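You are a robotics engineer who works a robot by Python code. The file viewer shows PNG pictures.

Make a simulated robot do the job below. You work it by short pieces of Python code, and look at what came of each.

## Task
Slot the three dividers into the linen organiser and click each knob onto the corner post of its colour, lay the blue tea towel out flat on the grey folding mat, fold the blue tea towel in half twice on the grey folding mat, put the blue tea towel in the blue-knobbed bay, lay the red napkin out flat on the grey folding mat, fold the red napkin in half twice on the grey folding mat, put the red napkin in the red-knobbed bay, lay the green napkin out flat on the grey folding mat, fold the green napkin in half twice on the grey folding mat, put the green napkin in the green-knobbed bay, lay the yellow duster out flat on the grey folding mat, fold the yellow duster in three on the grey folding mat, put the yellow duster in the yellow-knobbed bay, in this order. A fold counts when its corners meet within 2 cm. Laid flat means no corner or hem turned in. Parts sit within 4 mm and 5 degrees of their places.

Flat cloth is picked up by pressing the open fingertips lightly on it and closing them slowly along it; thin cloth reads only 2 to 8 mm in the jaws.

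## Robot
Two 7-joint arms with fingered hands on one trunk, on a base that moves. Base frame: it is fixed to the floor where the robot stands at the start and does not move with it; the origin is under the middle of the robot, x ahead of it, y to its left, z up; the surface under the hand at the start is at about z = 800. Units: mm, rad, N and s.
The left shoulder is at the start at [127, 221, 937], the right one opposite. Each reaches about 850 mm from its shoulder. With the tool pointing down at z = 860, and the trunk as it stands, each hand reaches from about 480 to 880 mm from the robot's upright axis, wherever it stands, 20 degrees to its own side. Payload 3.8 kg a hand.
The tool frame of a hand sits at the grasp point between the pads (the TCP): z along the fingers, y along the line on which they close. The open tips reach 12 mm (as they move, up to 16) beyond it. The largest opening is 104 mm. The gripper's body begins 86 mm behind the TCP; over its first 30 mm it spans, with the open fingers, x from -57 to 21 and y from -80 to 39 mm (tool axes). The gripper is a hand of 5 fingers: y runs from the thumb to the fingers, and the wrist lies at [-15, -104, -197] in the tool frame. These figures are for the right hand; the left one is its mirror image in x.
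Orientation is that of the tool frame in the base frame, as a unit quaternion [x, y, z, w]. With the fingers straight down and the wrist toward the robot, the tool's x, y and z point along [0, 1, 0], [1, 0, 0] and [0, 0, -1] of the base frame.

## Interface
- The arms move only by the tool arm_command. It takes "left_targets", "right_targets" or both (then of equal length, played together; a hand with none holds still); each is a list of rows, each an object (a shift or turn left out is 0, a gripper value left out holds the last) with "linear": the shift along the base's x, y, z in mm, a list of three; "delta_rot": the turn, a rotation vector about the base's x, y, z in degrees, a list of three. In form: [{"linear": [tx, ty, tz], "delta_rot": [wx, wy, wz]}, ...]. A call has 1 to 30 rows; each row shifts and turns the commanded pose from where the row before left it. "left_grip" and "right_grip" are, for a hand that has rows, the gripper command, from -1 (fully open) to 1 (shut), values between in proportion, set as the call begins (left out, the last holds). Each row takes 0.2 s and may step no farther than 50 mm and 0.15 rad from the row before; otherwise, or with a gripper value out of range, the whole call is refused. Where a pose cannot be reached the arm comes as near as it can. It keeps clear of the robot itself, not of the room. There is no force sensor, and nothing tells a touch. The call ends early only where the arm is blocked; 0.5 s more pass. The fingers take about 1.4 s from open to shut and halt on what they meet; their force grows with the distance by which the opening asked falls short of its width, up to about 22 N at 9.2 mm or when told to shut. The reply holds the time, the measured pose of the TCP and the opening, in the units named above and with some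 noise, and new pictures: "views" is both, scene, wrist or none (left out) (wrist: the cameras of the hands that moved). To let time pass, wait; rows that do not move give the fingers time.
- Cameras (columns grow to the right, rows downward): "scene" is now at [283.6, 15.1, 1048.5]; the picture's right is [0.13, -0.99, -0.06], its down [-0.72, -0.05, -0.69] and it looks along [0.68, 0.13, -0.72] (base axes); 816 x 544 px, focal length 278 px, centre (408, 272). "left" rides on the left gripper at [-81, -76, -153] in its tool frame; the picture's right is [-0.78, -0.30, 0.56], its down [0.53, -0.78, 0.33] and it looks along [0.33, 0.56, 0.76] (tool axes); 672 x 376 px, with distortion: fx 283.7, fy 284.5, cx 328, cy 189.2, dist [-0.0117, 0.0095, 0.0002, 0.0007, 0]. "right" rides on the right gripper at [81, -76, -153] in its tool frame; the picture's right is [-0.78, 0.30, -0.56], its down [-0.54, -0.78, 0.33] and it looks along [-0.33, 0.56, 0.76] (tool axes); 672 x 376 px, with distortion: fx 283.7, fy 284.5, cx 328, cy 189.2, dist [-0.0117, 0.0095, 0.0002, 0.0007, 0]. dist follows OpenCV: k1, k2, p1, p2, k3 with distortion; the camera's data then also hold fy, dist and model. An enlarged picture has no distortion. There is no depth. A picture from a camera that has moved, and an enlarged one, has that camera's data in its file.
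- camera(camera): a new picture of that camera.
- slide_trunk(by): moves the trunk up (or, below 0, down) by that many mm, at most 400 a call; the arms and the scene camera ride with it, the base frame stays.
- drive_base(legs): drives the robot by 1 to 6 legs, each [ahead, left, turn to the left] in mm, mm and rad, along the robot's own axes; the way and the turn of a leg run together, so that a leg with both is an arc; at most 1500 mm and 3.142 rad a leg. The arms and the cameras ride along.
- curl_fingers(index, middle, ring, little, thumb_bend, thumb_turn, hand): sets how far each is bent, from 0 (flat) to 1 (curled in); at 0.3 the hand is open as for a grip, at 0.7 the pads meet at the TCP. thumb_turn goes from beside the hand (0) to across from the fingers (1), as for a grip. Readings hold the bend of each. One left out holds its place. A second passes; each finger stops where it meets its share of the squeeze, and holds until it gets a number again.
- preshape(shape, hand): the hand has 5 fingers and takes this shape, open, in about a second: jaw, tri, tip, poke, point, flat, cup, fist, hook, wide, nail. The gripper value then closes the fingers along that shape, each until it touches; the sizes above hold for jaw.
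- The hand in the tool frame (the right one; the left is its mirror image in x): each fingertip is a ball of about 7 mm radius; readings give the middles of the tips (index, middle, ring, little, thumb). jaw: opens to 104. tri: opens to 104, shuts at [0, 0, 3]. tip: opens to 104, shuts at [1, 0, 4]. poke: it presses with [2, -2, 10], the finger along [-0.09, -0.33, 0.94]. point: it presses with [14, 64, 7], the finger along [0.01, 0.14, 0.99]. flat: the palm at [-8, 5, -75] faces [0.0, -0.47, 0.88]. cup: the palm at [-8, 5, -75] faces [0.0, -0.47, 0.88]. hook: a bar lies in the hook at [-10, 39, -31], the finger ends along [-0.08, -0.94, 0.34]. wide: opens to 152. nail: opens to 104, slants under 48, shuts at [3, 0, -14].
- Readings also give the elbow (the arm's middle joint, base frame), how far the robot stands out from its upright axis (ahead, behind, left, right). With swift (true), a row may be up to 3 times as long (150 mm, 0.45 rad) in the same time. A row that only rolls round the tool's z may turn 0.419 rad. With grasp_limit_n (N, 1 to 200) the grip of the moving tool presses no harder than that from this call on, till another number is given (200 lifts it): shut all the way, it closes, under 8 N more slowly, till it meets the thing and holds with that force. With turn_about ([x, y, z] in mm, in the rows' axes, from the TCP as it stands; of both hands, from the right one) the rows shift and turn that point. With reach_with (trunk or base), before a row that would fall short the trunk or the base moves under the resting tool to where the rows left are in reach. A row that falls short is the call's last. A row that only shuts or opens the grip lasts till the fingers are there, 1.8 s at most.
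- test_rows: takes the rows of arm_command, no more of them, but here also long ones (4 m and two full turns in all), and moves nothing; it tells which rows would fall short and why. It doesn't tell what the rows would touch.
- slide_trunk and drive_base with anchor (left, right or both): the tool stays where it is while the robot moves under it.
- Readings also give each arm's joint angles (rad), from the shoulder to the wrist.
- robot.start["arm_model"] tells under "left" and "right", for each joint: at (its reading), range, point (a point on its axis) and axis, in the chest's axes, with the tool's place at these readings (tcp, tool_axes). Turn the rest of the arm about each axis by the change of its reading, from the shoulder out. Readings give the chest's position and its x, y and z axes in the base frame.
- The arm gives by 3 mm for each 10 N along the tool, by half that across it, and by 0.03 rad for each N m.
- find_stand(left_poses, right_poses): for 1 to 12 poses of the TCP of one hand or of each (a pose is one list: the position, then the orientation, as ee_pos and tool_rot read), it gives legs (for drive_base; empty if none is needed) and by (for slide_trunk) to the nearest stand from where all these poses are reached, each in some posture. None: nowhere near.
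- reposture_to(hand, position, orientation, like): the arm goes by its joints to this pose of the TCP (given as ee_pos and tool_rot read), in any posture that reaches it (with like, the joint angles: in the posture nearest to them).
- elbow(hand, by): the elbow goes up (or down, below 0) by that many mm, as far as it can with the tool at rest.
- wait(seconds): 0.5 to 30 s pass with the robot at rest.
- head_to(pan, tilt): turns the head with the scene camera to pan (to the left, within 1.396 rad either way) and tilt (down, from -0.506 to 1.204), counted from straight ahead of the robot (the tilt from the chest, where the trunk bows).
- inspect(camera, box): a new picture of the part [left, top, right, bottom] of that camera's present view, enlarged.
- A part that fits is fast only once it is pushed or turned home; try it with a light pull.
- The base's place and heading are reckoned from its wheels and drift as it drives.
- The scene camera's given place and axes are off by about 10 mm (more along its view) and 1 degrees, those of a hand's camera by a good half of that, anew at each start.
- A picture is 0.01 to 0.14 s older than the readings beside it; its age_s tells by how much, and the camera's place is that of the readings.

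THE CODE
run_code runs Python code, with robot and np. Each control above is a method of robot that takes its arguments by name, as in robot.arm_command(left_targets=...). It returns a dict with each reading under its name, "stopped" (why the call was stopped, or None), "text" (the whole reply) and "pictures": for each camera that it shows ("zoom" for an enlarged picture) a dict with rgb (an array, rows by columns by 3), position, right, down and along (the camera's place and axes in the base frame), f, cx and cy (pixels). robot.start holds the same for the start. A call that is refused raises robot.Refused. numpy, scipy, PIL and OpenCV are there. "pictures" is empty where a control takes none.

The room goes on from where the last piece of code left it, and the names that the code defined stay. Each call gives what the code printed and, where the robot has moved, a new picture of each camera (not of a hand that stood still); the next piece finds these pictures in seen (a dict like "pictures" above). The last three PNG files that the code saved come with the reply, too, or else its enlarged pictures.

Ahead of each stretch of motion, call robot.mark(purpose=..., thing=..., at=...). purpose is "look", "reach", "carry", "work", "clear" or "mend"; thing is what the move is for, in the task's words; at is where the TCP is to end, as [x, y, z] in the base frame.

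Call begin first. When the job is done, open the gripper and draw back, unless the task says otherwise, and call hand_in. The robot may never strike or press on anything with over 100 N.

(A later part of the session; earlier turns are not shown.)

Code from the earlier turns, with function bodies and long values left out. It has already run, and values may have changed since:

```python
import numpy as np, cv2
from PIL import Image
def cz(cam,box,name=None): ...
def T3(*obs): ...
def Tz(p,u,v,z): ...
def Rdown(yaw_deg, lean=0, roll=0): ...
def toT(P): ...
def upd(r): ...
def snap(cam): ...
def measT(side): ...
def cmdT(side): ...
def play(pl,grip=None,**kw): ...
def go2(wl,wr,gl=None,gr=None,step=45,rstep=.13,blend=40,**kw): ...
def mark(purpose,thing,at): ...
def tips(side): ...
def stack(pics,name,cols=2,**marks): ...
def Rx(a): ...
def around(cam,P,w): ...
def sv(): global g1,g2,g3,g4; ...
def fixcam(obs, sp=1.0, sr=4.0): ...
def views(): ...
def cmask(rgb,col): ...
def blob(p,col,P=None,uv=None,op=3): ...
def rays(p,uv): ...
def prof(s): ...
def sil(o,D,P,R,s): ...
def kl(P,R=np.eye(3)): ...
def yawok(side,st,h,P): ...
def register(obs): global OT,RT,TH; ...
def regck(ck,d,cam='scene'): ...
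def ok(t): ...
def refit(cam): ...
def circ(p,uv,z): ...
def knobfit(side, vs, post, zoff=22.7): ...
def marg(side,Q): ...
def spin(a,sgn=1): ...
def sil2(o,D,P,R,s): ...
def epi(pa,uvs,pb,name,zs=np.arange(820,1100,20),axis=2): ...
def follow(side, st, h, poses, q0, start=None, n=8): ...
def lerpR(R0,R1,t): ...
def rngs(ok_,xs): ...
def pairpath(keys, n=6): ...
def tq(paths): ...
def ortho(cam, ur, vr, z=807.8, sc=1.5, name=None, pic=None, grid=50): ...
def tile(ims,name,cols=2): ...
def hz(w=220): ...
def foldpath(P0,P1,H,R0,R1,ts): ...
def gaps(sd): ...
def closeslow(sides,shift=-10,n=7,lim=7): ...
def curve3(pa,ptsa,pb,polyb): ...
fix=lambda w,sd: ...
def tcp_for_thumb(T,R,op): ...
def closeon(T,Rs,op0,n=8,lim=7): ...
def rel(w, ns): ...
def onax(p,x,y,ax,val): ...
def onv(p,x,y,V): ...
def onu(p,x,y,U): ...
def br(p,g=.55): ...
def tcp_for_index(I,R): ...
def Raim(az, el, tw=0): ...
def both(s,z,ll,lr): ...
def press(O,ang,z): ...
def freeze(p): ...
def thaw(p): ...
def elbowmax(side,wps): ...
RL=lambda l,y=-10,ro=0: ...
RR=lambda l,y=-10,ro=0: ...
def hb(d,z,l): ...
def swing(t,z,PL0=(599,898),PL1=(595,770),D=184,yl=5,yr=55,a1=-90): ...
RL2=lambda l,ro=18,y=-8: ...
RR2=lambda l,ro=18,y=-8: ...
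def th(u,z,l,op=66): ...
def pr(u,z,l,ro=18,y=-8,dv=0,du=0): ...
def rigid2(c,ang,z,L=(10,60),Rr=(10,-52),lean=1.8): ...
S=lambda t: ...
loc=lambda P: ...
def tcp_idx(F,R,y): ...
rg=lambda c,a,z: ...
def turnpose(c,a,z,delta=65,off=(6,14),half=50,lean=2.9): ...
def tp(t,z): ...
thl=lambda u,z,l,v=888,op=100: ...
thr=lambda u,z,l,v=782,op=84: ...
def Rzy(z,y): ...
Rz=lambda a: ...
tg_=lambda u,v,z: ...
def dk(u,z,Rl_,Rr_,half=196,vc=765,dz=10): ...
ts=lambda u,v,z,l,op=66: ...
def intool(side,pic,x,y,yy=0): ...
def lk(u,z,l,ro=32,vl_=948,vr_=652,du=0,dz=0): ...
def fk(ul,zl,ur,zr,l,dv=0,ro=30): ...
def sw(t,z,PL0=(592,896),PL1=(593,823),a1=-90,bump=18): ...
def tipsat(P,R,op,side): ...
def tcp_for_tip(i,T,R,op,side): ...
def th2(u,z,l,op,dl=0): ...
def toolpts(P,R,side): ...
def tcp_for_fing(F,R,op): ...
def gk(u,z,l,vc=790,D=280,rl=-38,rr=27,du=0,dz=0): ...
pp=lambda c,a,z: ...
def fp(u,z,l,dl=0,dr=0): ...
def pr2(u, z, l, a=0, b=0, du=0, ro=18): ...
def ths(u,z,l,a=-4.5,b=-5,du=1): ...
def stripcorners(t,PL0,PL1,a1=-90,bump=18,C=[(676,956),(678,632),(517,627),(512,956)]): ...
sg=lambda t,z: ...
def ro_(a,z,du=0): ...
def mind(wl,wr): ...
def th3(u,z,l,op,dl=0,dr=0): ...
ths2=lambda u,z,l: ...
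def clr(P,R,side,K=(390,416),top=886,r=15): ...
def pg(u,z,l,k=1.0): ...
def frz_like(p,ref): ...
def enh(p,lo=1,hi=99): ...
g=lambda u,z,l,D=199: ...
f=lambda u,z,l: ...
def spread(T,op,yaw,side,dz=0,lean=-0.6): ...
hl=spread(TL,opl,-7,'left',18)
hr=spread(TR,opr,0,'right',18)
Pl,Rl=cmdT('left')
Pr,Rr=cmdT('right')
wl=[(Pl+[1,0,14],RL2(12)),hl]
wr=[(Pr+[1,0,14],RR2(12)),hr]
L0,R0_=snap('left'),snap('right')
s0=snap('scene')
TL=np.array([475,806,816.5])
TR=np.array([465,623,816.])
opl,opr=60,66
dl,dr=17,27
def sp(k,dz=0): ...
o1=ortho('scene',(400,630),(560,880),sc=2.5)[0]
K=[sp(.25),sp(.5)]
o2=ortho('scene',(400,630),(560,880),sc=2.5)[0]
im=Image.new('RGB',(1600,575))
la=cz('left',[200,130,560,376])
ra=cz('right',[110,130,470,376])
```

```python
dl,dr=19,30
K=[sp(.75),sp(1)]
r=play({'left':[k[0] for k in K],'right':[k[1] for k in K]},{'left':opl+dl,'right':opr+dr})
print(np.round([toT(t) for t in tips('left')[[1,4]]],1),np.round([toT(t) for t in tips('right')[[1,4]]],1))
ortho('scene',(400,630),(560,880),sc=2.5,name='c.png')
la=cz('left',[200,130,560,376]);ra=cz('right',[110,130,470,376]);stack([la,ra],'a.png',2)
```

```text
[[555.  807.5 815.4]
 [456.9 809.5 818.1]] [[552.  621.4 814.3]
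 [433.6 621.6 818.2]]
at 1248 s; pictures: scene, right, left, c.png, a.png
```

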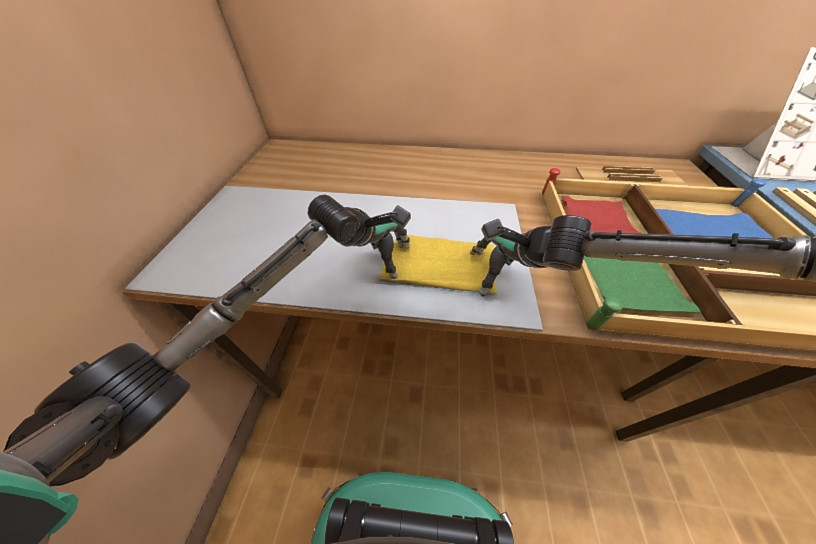

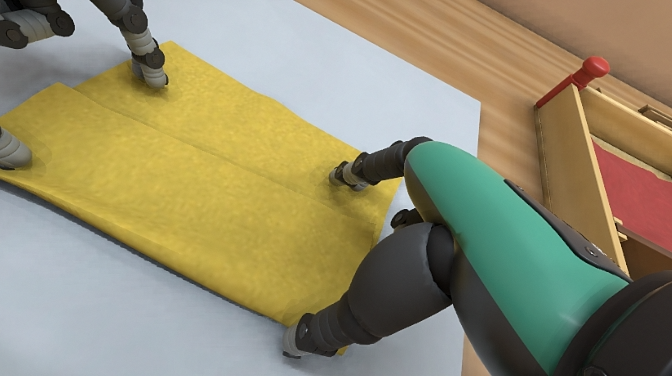

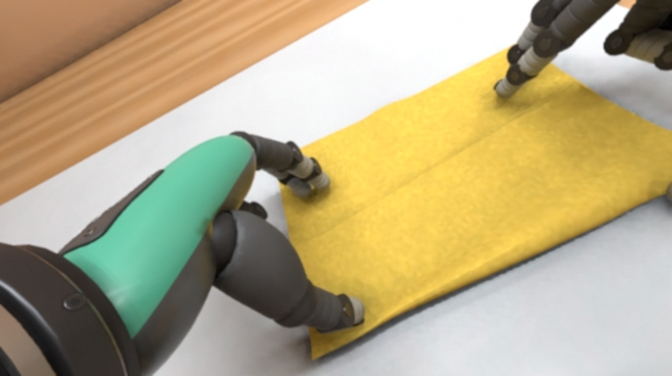

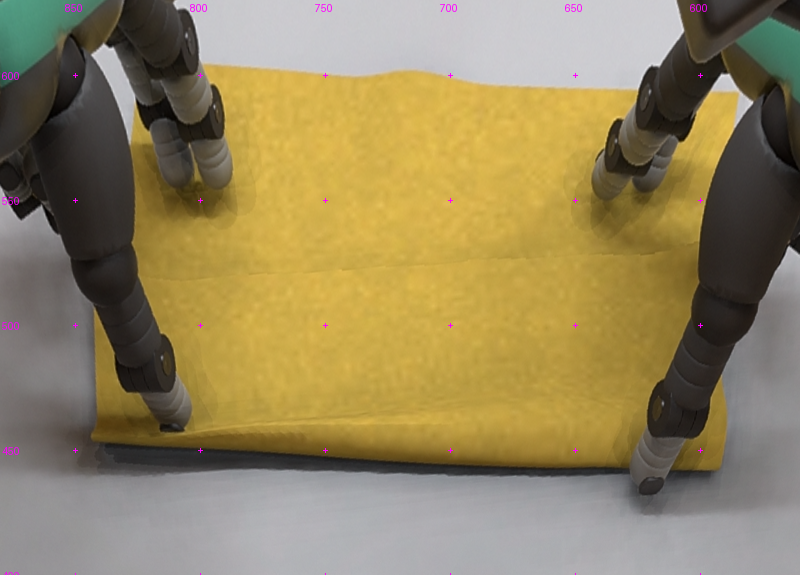

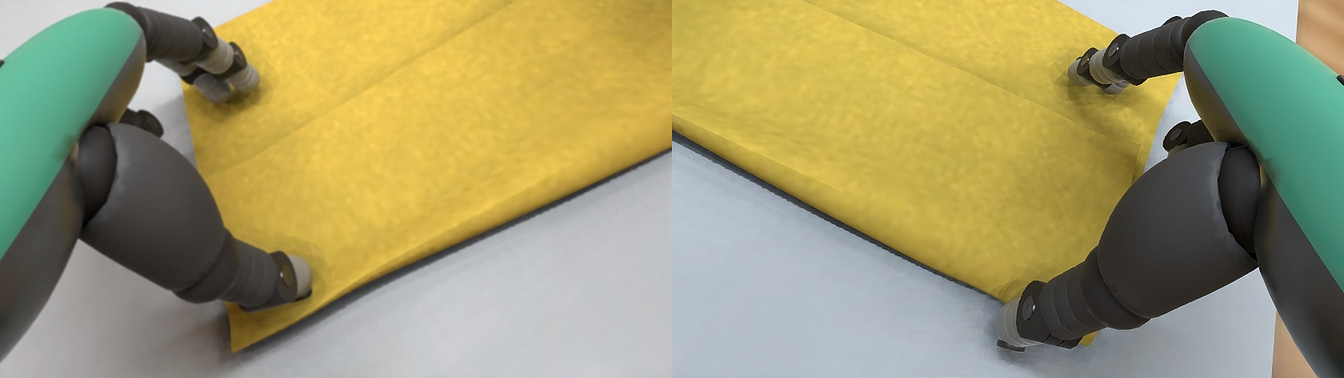

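```python
TR=np.array([480,622,814.]);opr=58;dr=24
def sr(k,dz=0):
    o=opr+k*dr;lean=np.degrees(np.arcsin(1.3/(o+14.5)))
    return spread(TR-k*dr*np.array([np.cos(np.radians(4)),np.sin(np.radians(4)),0]),o,4,'right',dz,lean)
print(tipsat(*sr(0),opr,'right'))
P0,R0=cmdT('right')
mark('mend','first third of the yellow duster',sr(1)[0])
r=play({'right':[(P0+[0,0,16],R0)]})
r=play({'right':[(P0+[8,0,20],R0),sr(0,18),sr(0,9),sr(0,3),sr(0)]},{'right':opr})
print(np.round([toT(t) for t in tips('right')[[1,4]]],1))
o1=ortho('scene',(400,630),(560,880),sc=2.5)[0]
r=play({'right':[sr(.25),sr(.5)]},{'right':opr+.5*dr})
print(np.round([toT(t) for t in tips('right')[[1,4]]],1))
o2=ortho('scene',(400,630),(560,880),sc=2.5)[0]
im=Image.new('RGB',(1600,575));im.paste(o1,(0,0));im.paste(o2,(800,0));im.save('c.png')
ra=cz('right',[110,130,470,376]);stack([ra],'a.png',1)
```

```text
[[551.9 632.8 816.9]
 [553.1 617.  810.7]
 [480.  622.  814. ]]
[[547.7 618.6 816. ]
 [495.  622.8 818.7]]
[[554.5 619.7 814.3]
 [463.1 621.5 816.6]]
at 1252 s; pictures: scene, right, c.png, a.png
```

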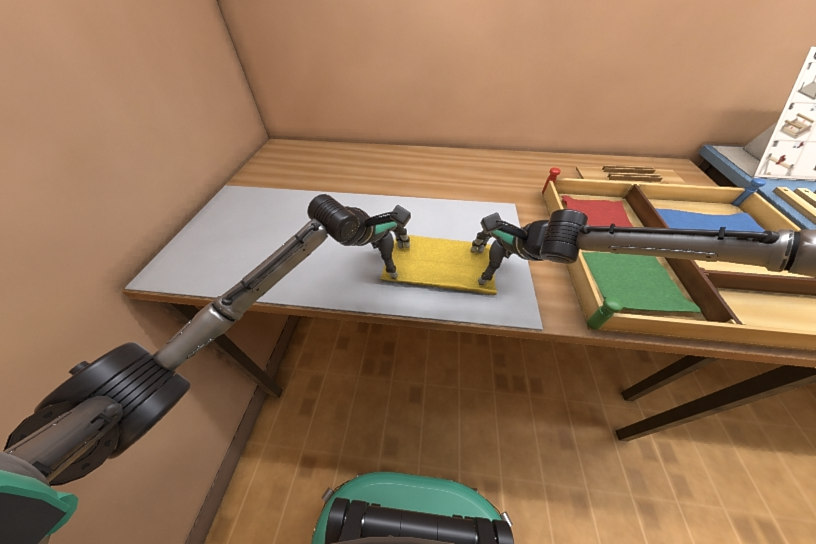

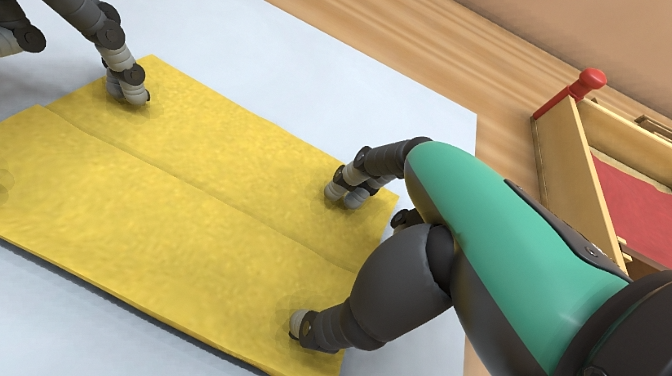

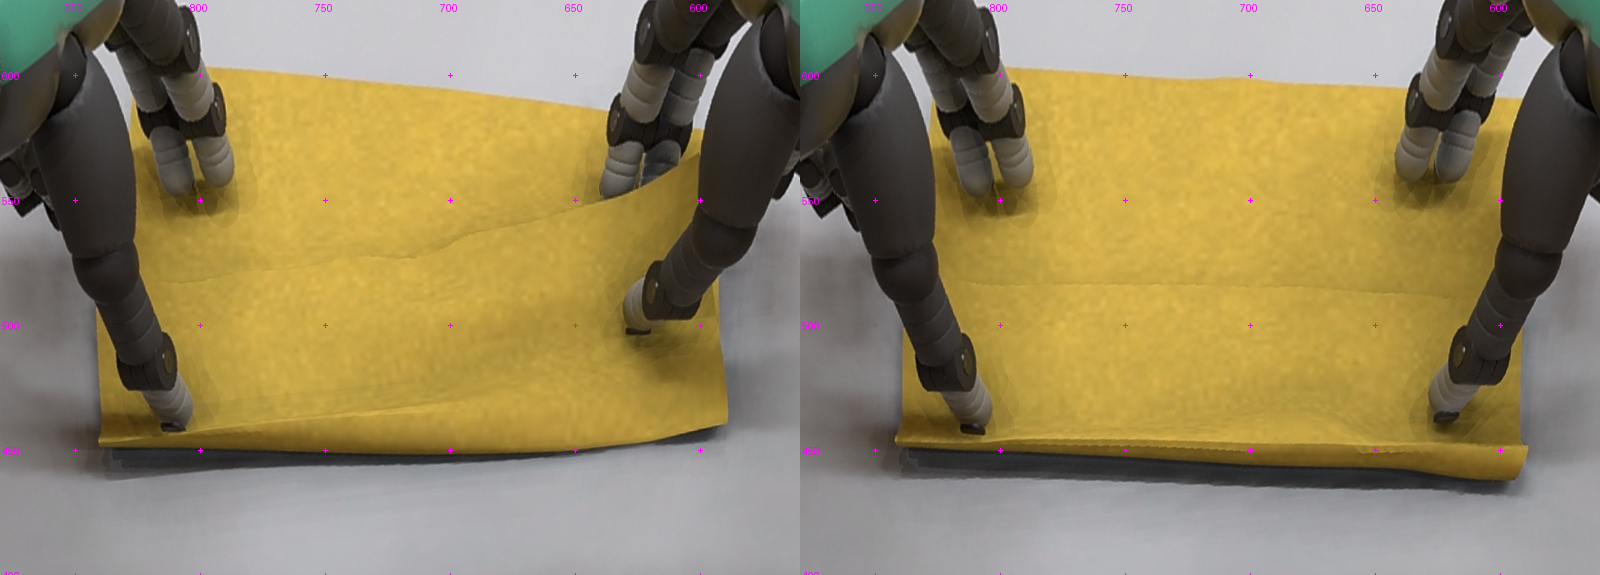

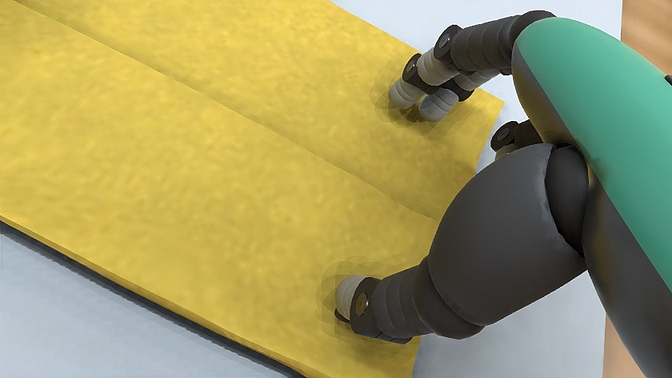

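```python
(Pl,Rl),(Pr,Rr)=cmdT('left'),cmdT('right')
mark('clear','yellow duster',Pl+[0,0,26])
r=play({'left':[(Pl+[0,0,z],Rl) for z in (8,18,26)],'right':[(Pr+[0,0,z],Rr) for z in (8,18,26)]})
r=upd(robot.wait(seconds=0.6))
ortho('scene',(400,630),(560,880),sc=2.5,name='c.png')
L0,R0_=snap('left'),snap('right');stack([L0,R0_],'a.png',2)
sa=cz('scene',[365,250,435,297]);sb=cz('scene',[445,255,515,302]);stack([sa,sb],'b.png',2)
```

```text
at 1254 s; pictures: scene, right, left, c.png, a.png, b.png
```

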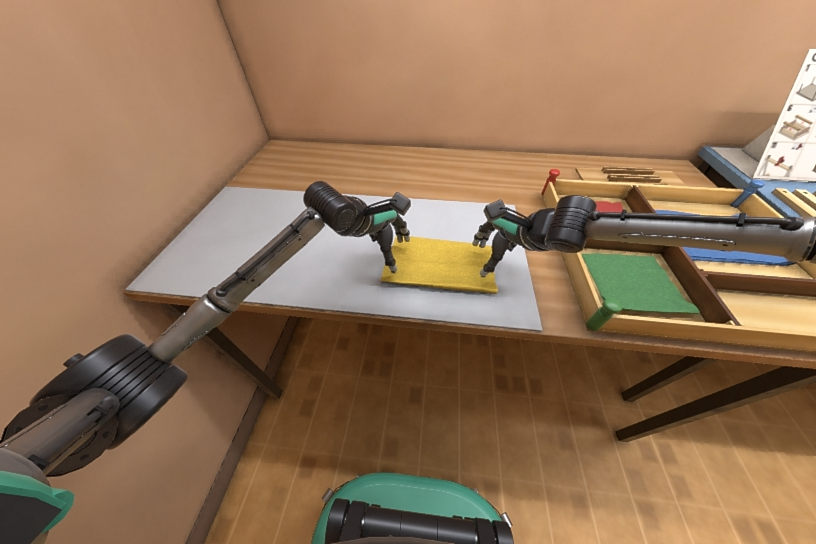

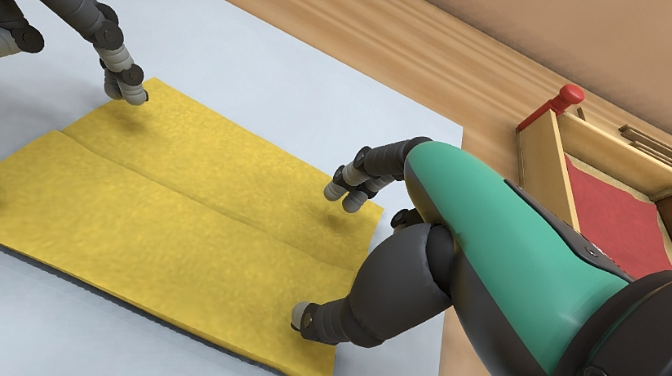

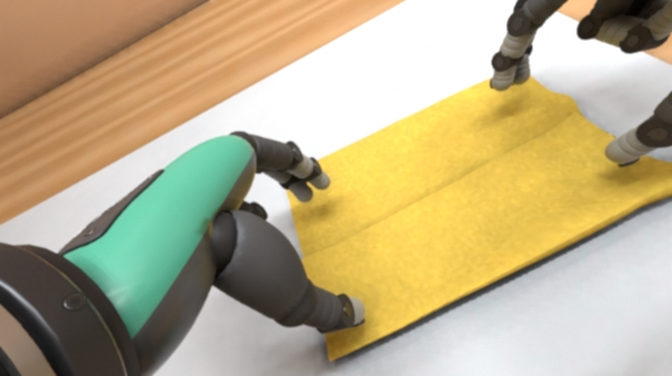

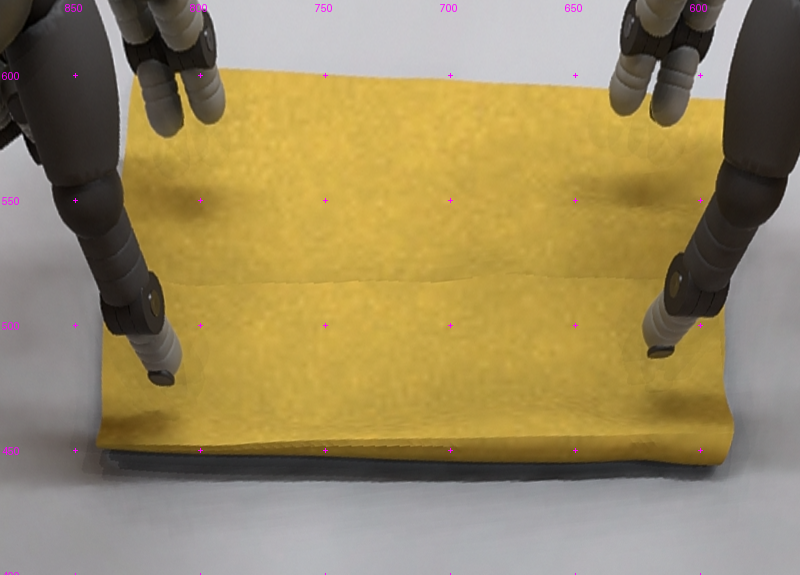

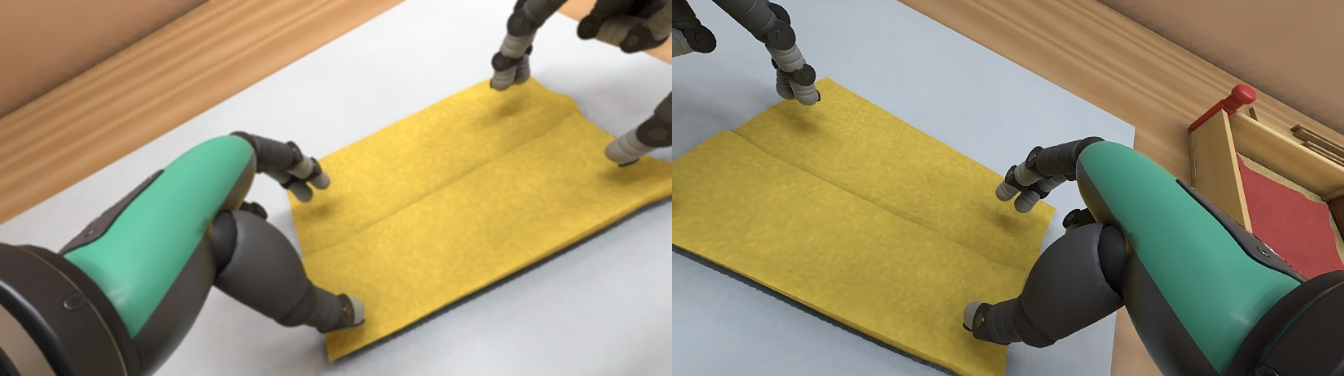

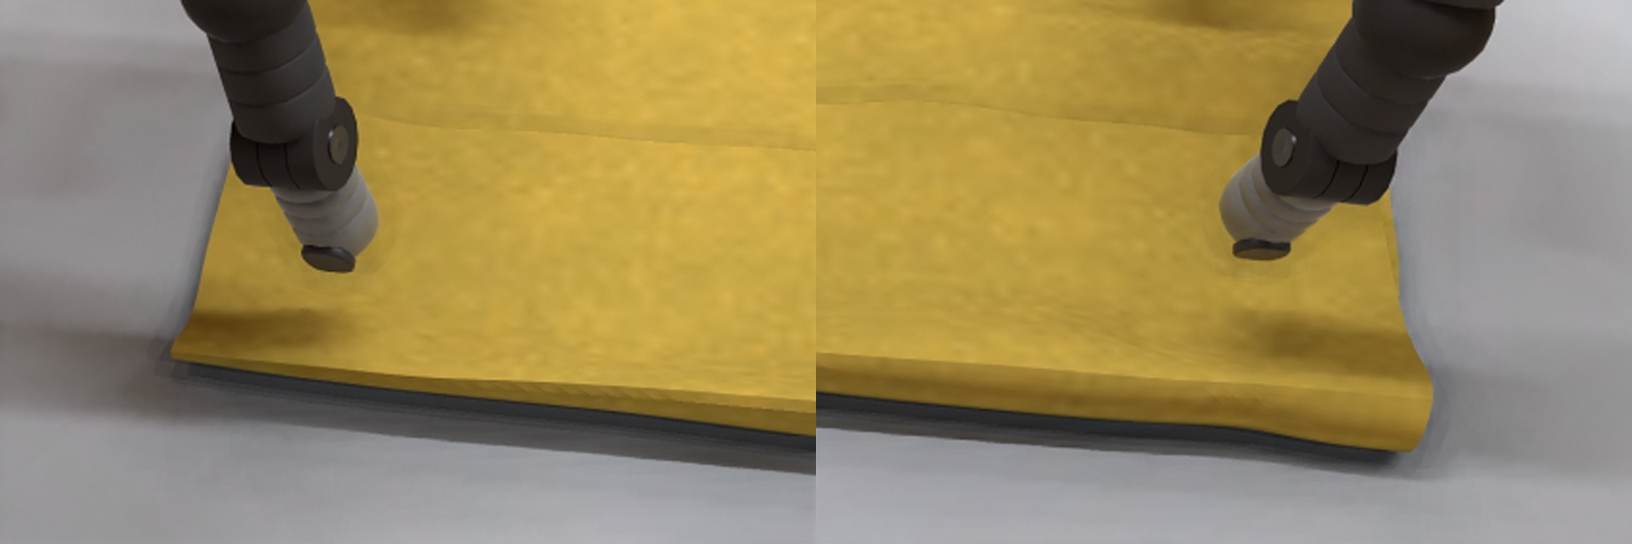

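```python
print('hem L',T3((L0,303,256),(R0_,57,131)));print('hem R',Tz(L0,577,111,811),Tz(R0_,352,270,811))
print('far L',Tz(R0_,155,77,807.8),'far R',Tz(R0_,383,208,807.8))
print('ridge L',T3((L0,330,362),(sa,171,353)))
print('base edge R',[Tz(L0,*q,808).round() for q in [(535,78),(552,92),(570,97),(580,110)]])
rr=cz('right',[170,280,340,376]);stack([rr],'a.png',1)
h=curve3(sb,[(50,355),(200,362),(400,380)],R0_,[(100,288),(170,321),(240,350),(290,374)])
h=curve3(sa,[(400,375),(600,392),(800,412)],L0,[(380,336),(450,302),(560,248),(650,200)])
```

```text
hem L (array([515.95, 832.81, 810.18]), [0.8, 0.8])
hem R [518.28 590.8  811.  ] [519.17 596.18 811.  ]
far L [603.04 823.37 807.8 ] far R [587.73 585.44 807.8 ]
ridge L (array([439.47, 837.2 , 823.8 ]), [0.8, 0.8])
base edge R [array([566., 585., 808.]), array([545., 587., 808.]), array([533., 581., 808.]), array([519., 586., 808.])]
(50, 355) [  0. 161. 317.] [439.9 692.3 827.4]
(200, 362) [  0. 208. 337.] [440.8 665.5 827.9]
(400, 380) [  0. 267. 363.] [441.4 630.3 827.2]
(400, 375) [  0. 389. 332.] [439.9 795.6 823.2]
(600, 392) [  0. 441. 306.] [439.6 759.5 823.8]
(800, 412) [  0. 496. 280.] [439.3 723.2 823.6]
at 1254 s; pictures: a.png
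```

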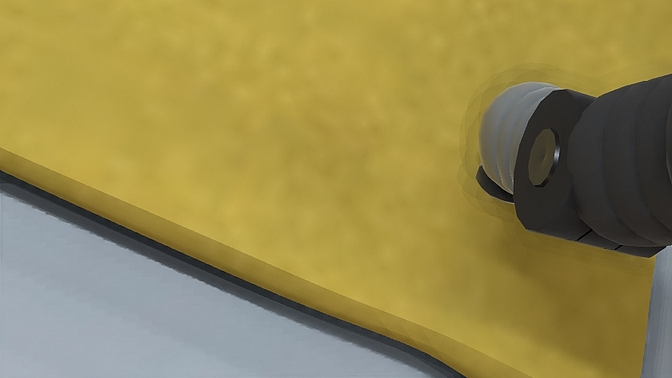

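```python
op=42
def pk(ul,ur,z,zr=None,vL=812,vR=618): return spread([ul,vL,z],op,-6,'left',0,-0.3),spread([ur,vR,zr or z],op,3,'right',0,-0.3)
K=[pk(455,458,840,842),pk(450,452,834,837),pk(446,446,828,830),pk(442,440,822,823),pk(440,436,817.3,817.3)]
print(tipsat(*K[-1][0],op,'left'),tipsat(*K[-1][1],op,'right'))
mark('work','fold of the yellow duster',K[-1][0][0])
r=play({'left':[K[0][0]]*3,'right':[K[0][1]]*3},{'left':op,'right':op})
r=play({'left':[k[0] for k in K[1:]],'right':[k[1] for k in K[1:]]})
print(np.round([toT(t) for t in tips('left')[[1,4]]],1),np.round([toT(t) for t in tips('right')[[1,4]]],1))
ortho('scene',(400,630),(560,880),sc=2.5,name='c.png')
L0,R0_=snap('left'),snap('right');stack([L0,R0_],'a.png',2)
sa=cz('scene',[365,255,435,302]);sb=cz('scene',[445,260,515,307]);stack([sa,sb],'b.png',2)
```

```text
[[495.6 800.3 818.6]
 [497.2 816.1 812.4]
 [440.  812.  817.3]] [[492.1 626.7 818.6]
 [492.9 610.9 812.4]
 [436.  618.  817.3]]
[[498.1 813.9 815.9]
 [440.  811.2 819.9]] [[492.8 614.8 816.4]
 [436.4 619.8 819.3]]
at 1256 s; pictures: scene, right, left, c.png, a.png, b.png
```

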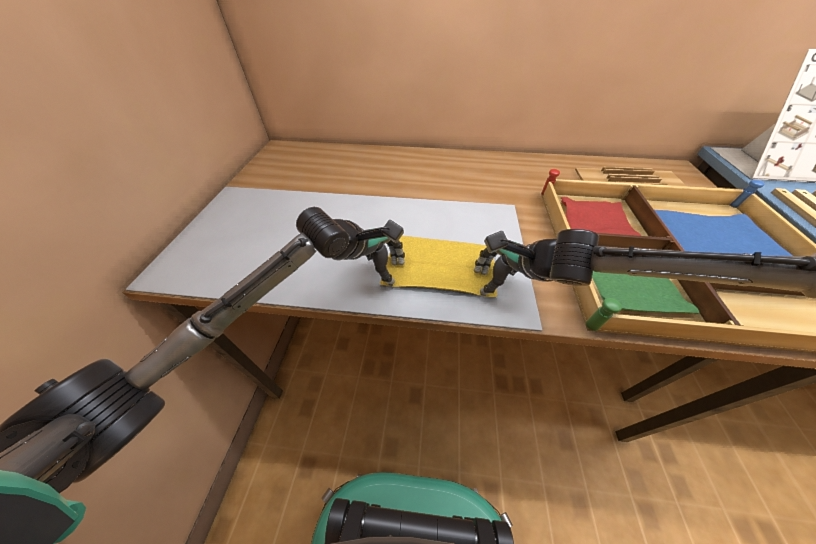

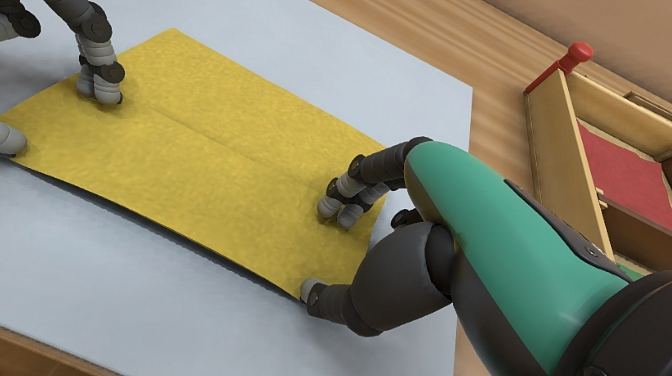

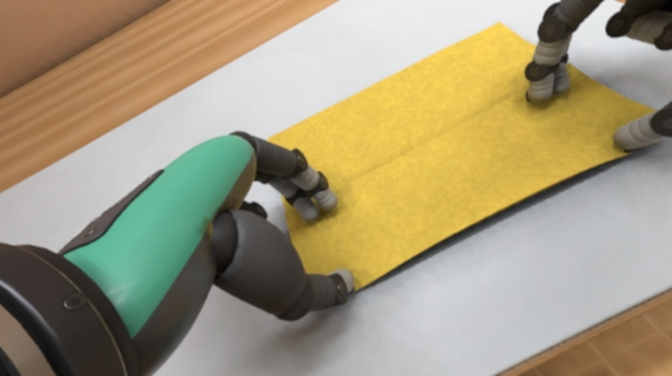

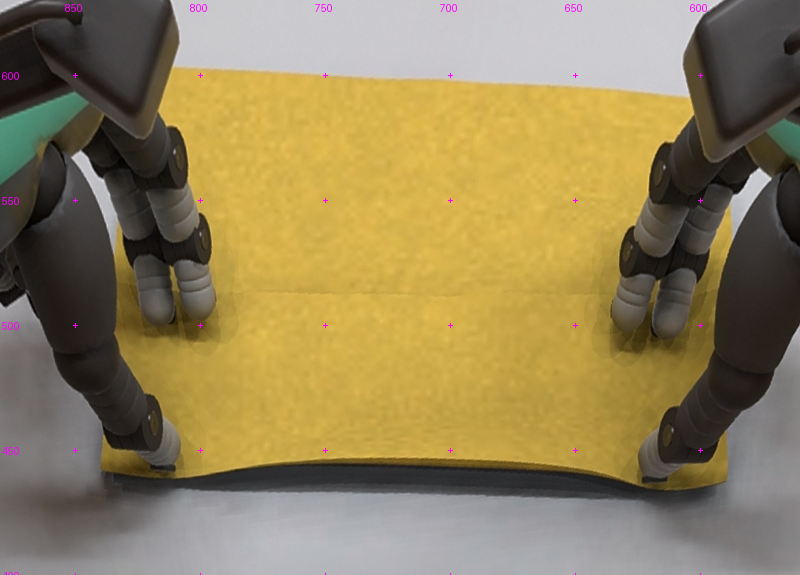

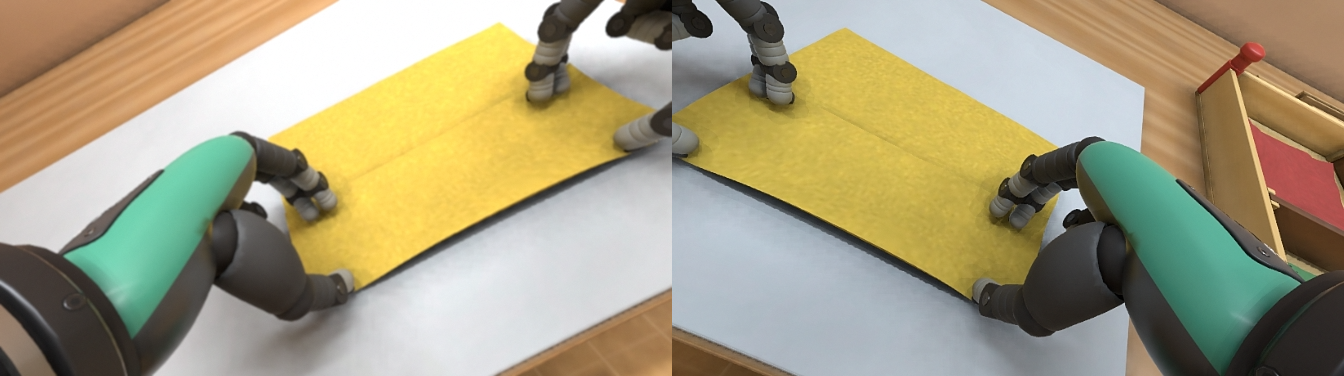

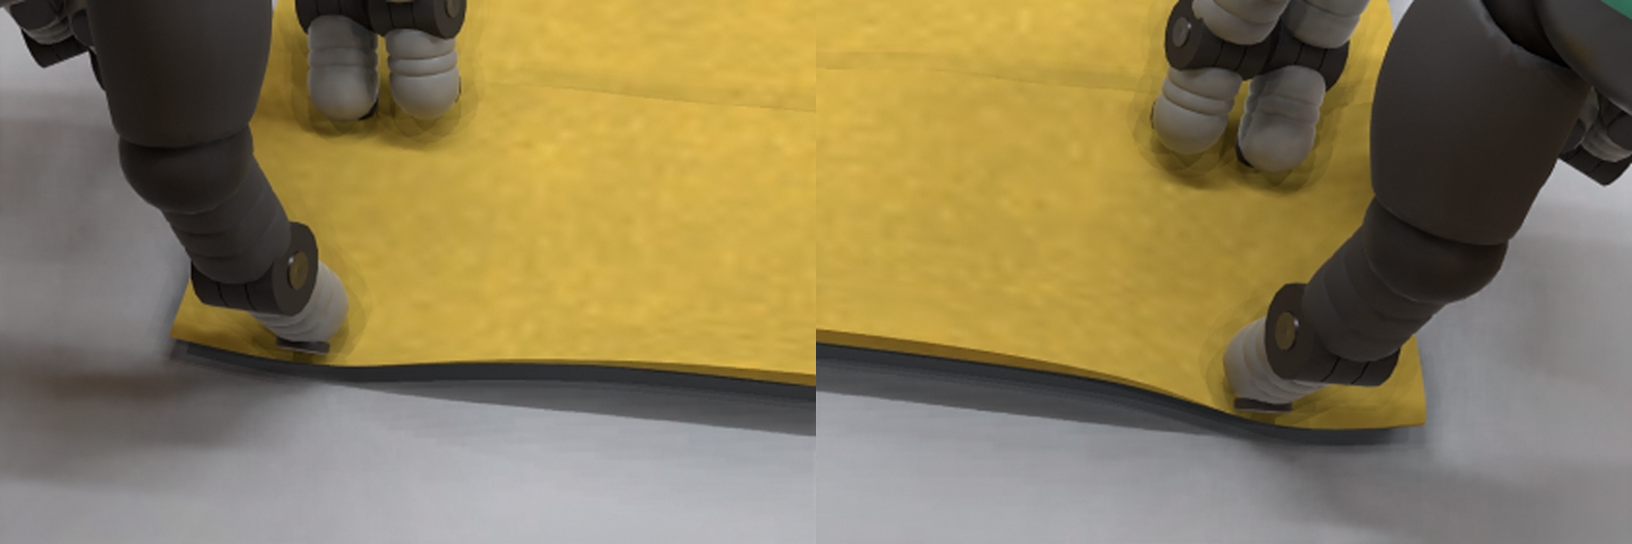

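```python
(Pl,Rl),(Pr,Rr)=cmdT('left'),cmdT('right')
ts=[.08,.25,.47,.7,.9,1]
wl=[(Pl+[-93*t,0,0],Rl) for t in ts];wr=[(Pr+[-86*t,0,0],Rr) for t in ts];print(tq({'left':wl,'right':wr}))
mark('work','yellow duster',wl[-1][0])
r=play({'left':wl,'right':wr})
print(np.round([toT(t) for t in tips('left')[[1,4]]],1),np.round([toT(t) for t in tips('right')[[1,4]]],1))
ortho('scene',(310,540),(560,880),sc=2.5,name='c.png')
L0,R0_=snap('left'),snap('right');stack([L0,R0_],'a.png',2)
```

```text
every row is in reach
[[406.5 815.4 815.2]
 [348.5 812.7 818.8]] [[409.3 615.4 816.5]
 [352.9 620.4 819.3]]
at 1258 s; pictures: scene, right, left, c.png, a.png
```

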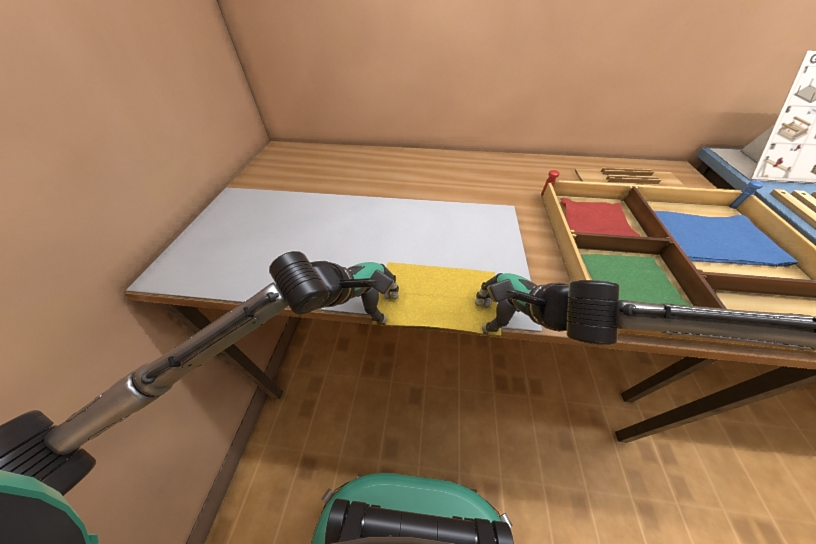

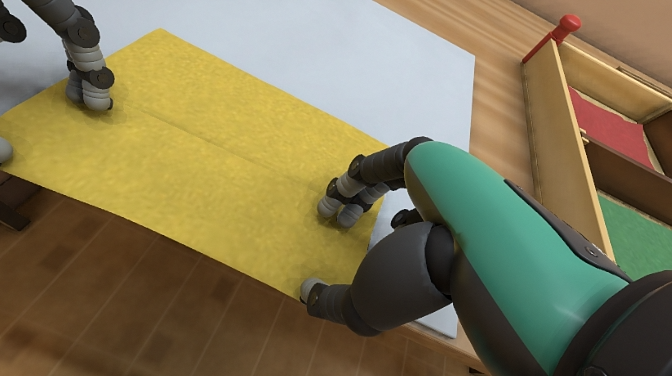

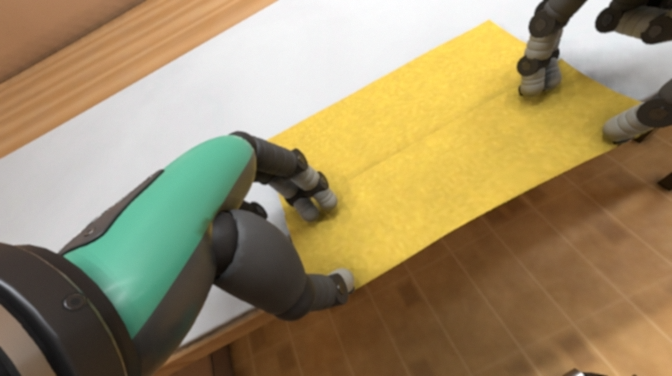

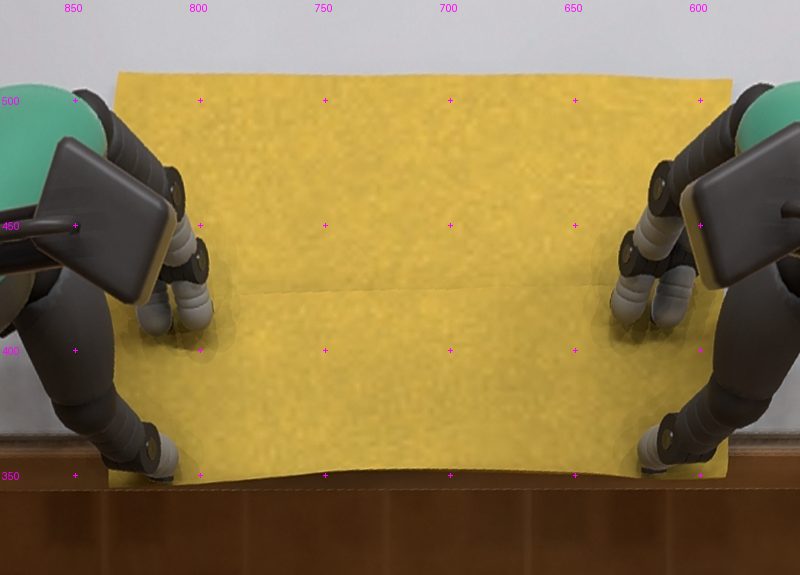

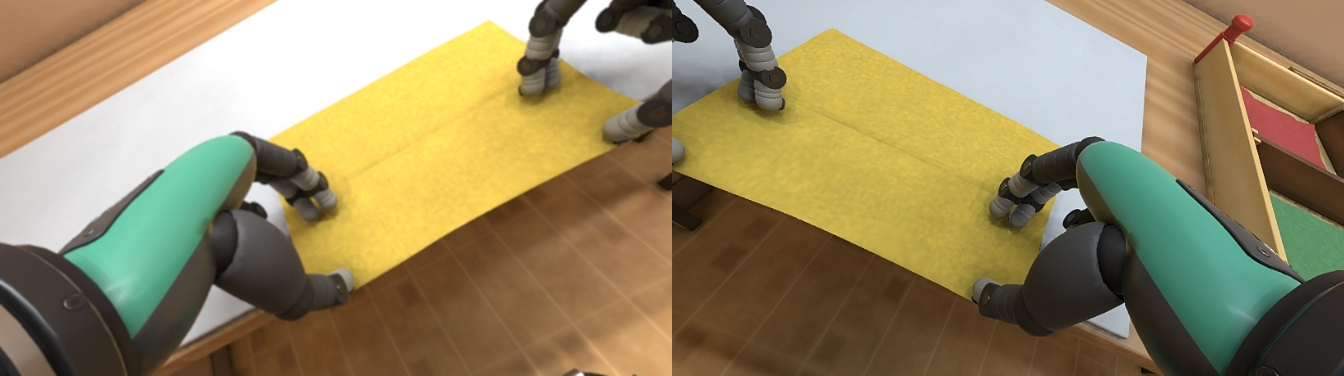

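```python
(Pl,Rl),(Pr,Rr)=cmdT('left'),cmdT('right')
vl,vr,op=817.5,608.5,66
mark('reach','folded edge of the yellow duster',th(360,820,28)[0][0])
r=play({'left':[(Pl+[0,0,7],Rl),(Pl+[-2,0,16],Rl)],'right':[(Pr+[0,0,7],Rr),(Pr+[-2,0,16],Rr)]})
K=[th(329,834,13),th(324,814,26),th(331,794,36),th(344,790,40)]
wl=[k[0] for k in K];wr=[k[1] for k in K];print(tq({'left':wl,'right':wr}))
r=go2(wl,wr,gl=op,gr=op,step=22,rstep=.11,blend=10)
print(np.round([toT(t) for t in tips('left')[[1,4]]],1),np.round([toT(t) for t in tips('right')[[1,4]]],1))
L0,R0_=snap('left'),snap('right');stack([L0,R0_],'a.png',2)
ortho('scene',(310,540),(560,880),sc=2.5,name='c.png')
```

```text
every row is in reach
[[410.1 818.4 839.6]
 [344.8 819.5 789.9]] [[408.1 611.4 838.3]
 [343.2 610.6 788.8]]
at 1261 s; pictures: scene, right, left, a.png, c.png
```

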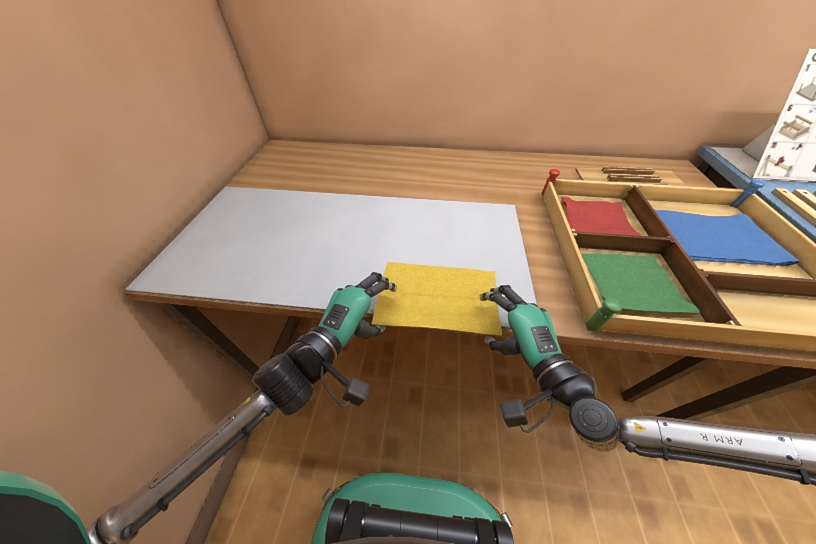

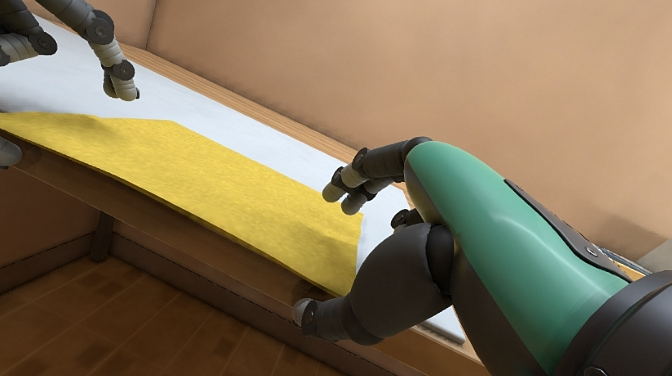

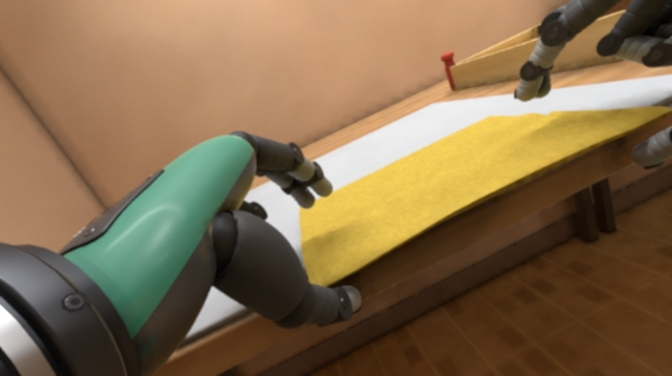

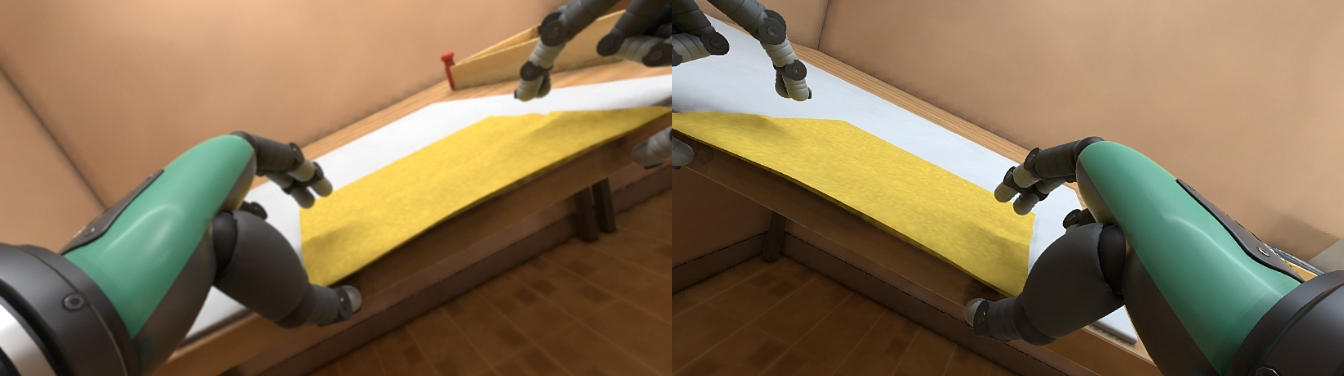

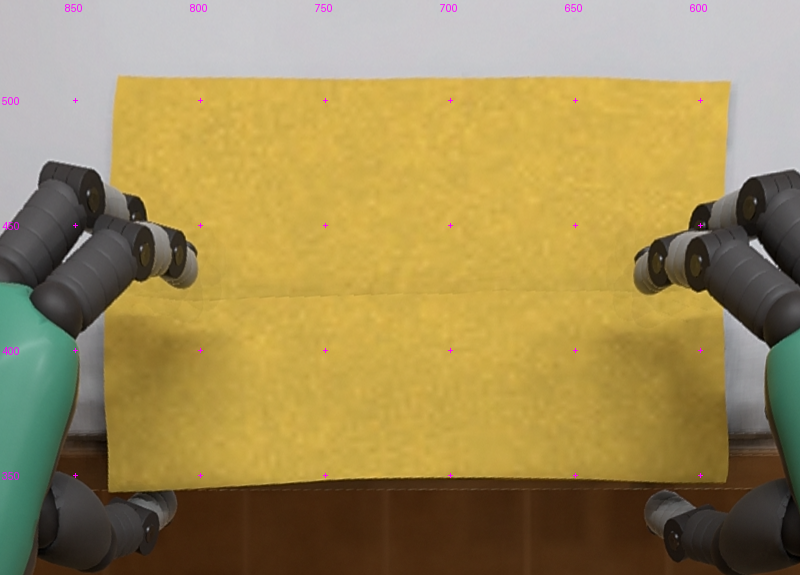

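```python
vl,vr=816,606.5
K=[th3(350,796,40,op,-1,1),th3(352,805,37,op,-1,1),th3(353.5,812.5,33,op,-1,1.5),th3(359,820,28,op,-1.5,2)]
r=play({'left':[k[0] for k in K],'right':[k[1] for k in K]})
h0=hz(300)
T={'left':[364.5,vl,821.5],'right':[369,vr,821.5]};Rs={'left':RL2(27),'right':RR2(27)}
r=closeon(T,Rs,op,n=8,lim=12)
r=play({sd:[cmdT(sd)]*3 for sd in T})
print(gaps('left'),gaps('right'),cmdT('left')[0],cmdT('right')[0],measT('left')[0],measT('right')[0])
stack(h0+hz(260),'a.png',2);ortho('scene',(310,540),(560,880),sc=2.5,name='c.png');stack([snap('left'),snap('right')],'b.png',2)
```

```text
[14.7 15.4] [14.1 15. ] [370.08 816.06 827.19] [374.58 606.44 827.19] [371.71 817.3  828.4 ] [374.42 608.07 827.8 ]
at 1266 s; pictures: scene, right, left, a.png, c.png, b.png
```

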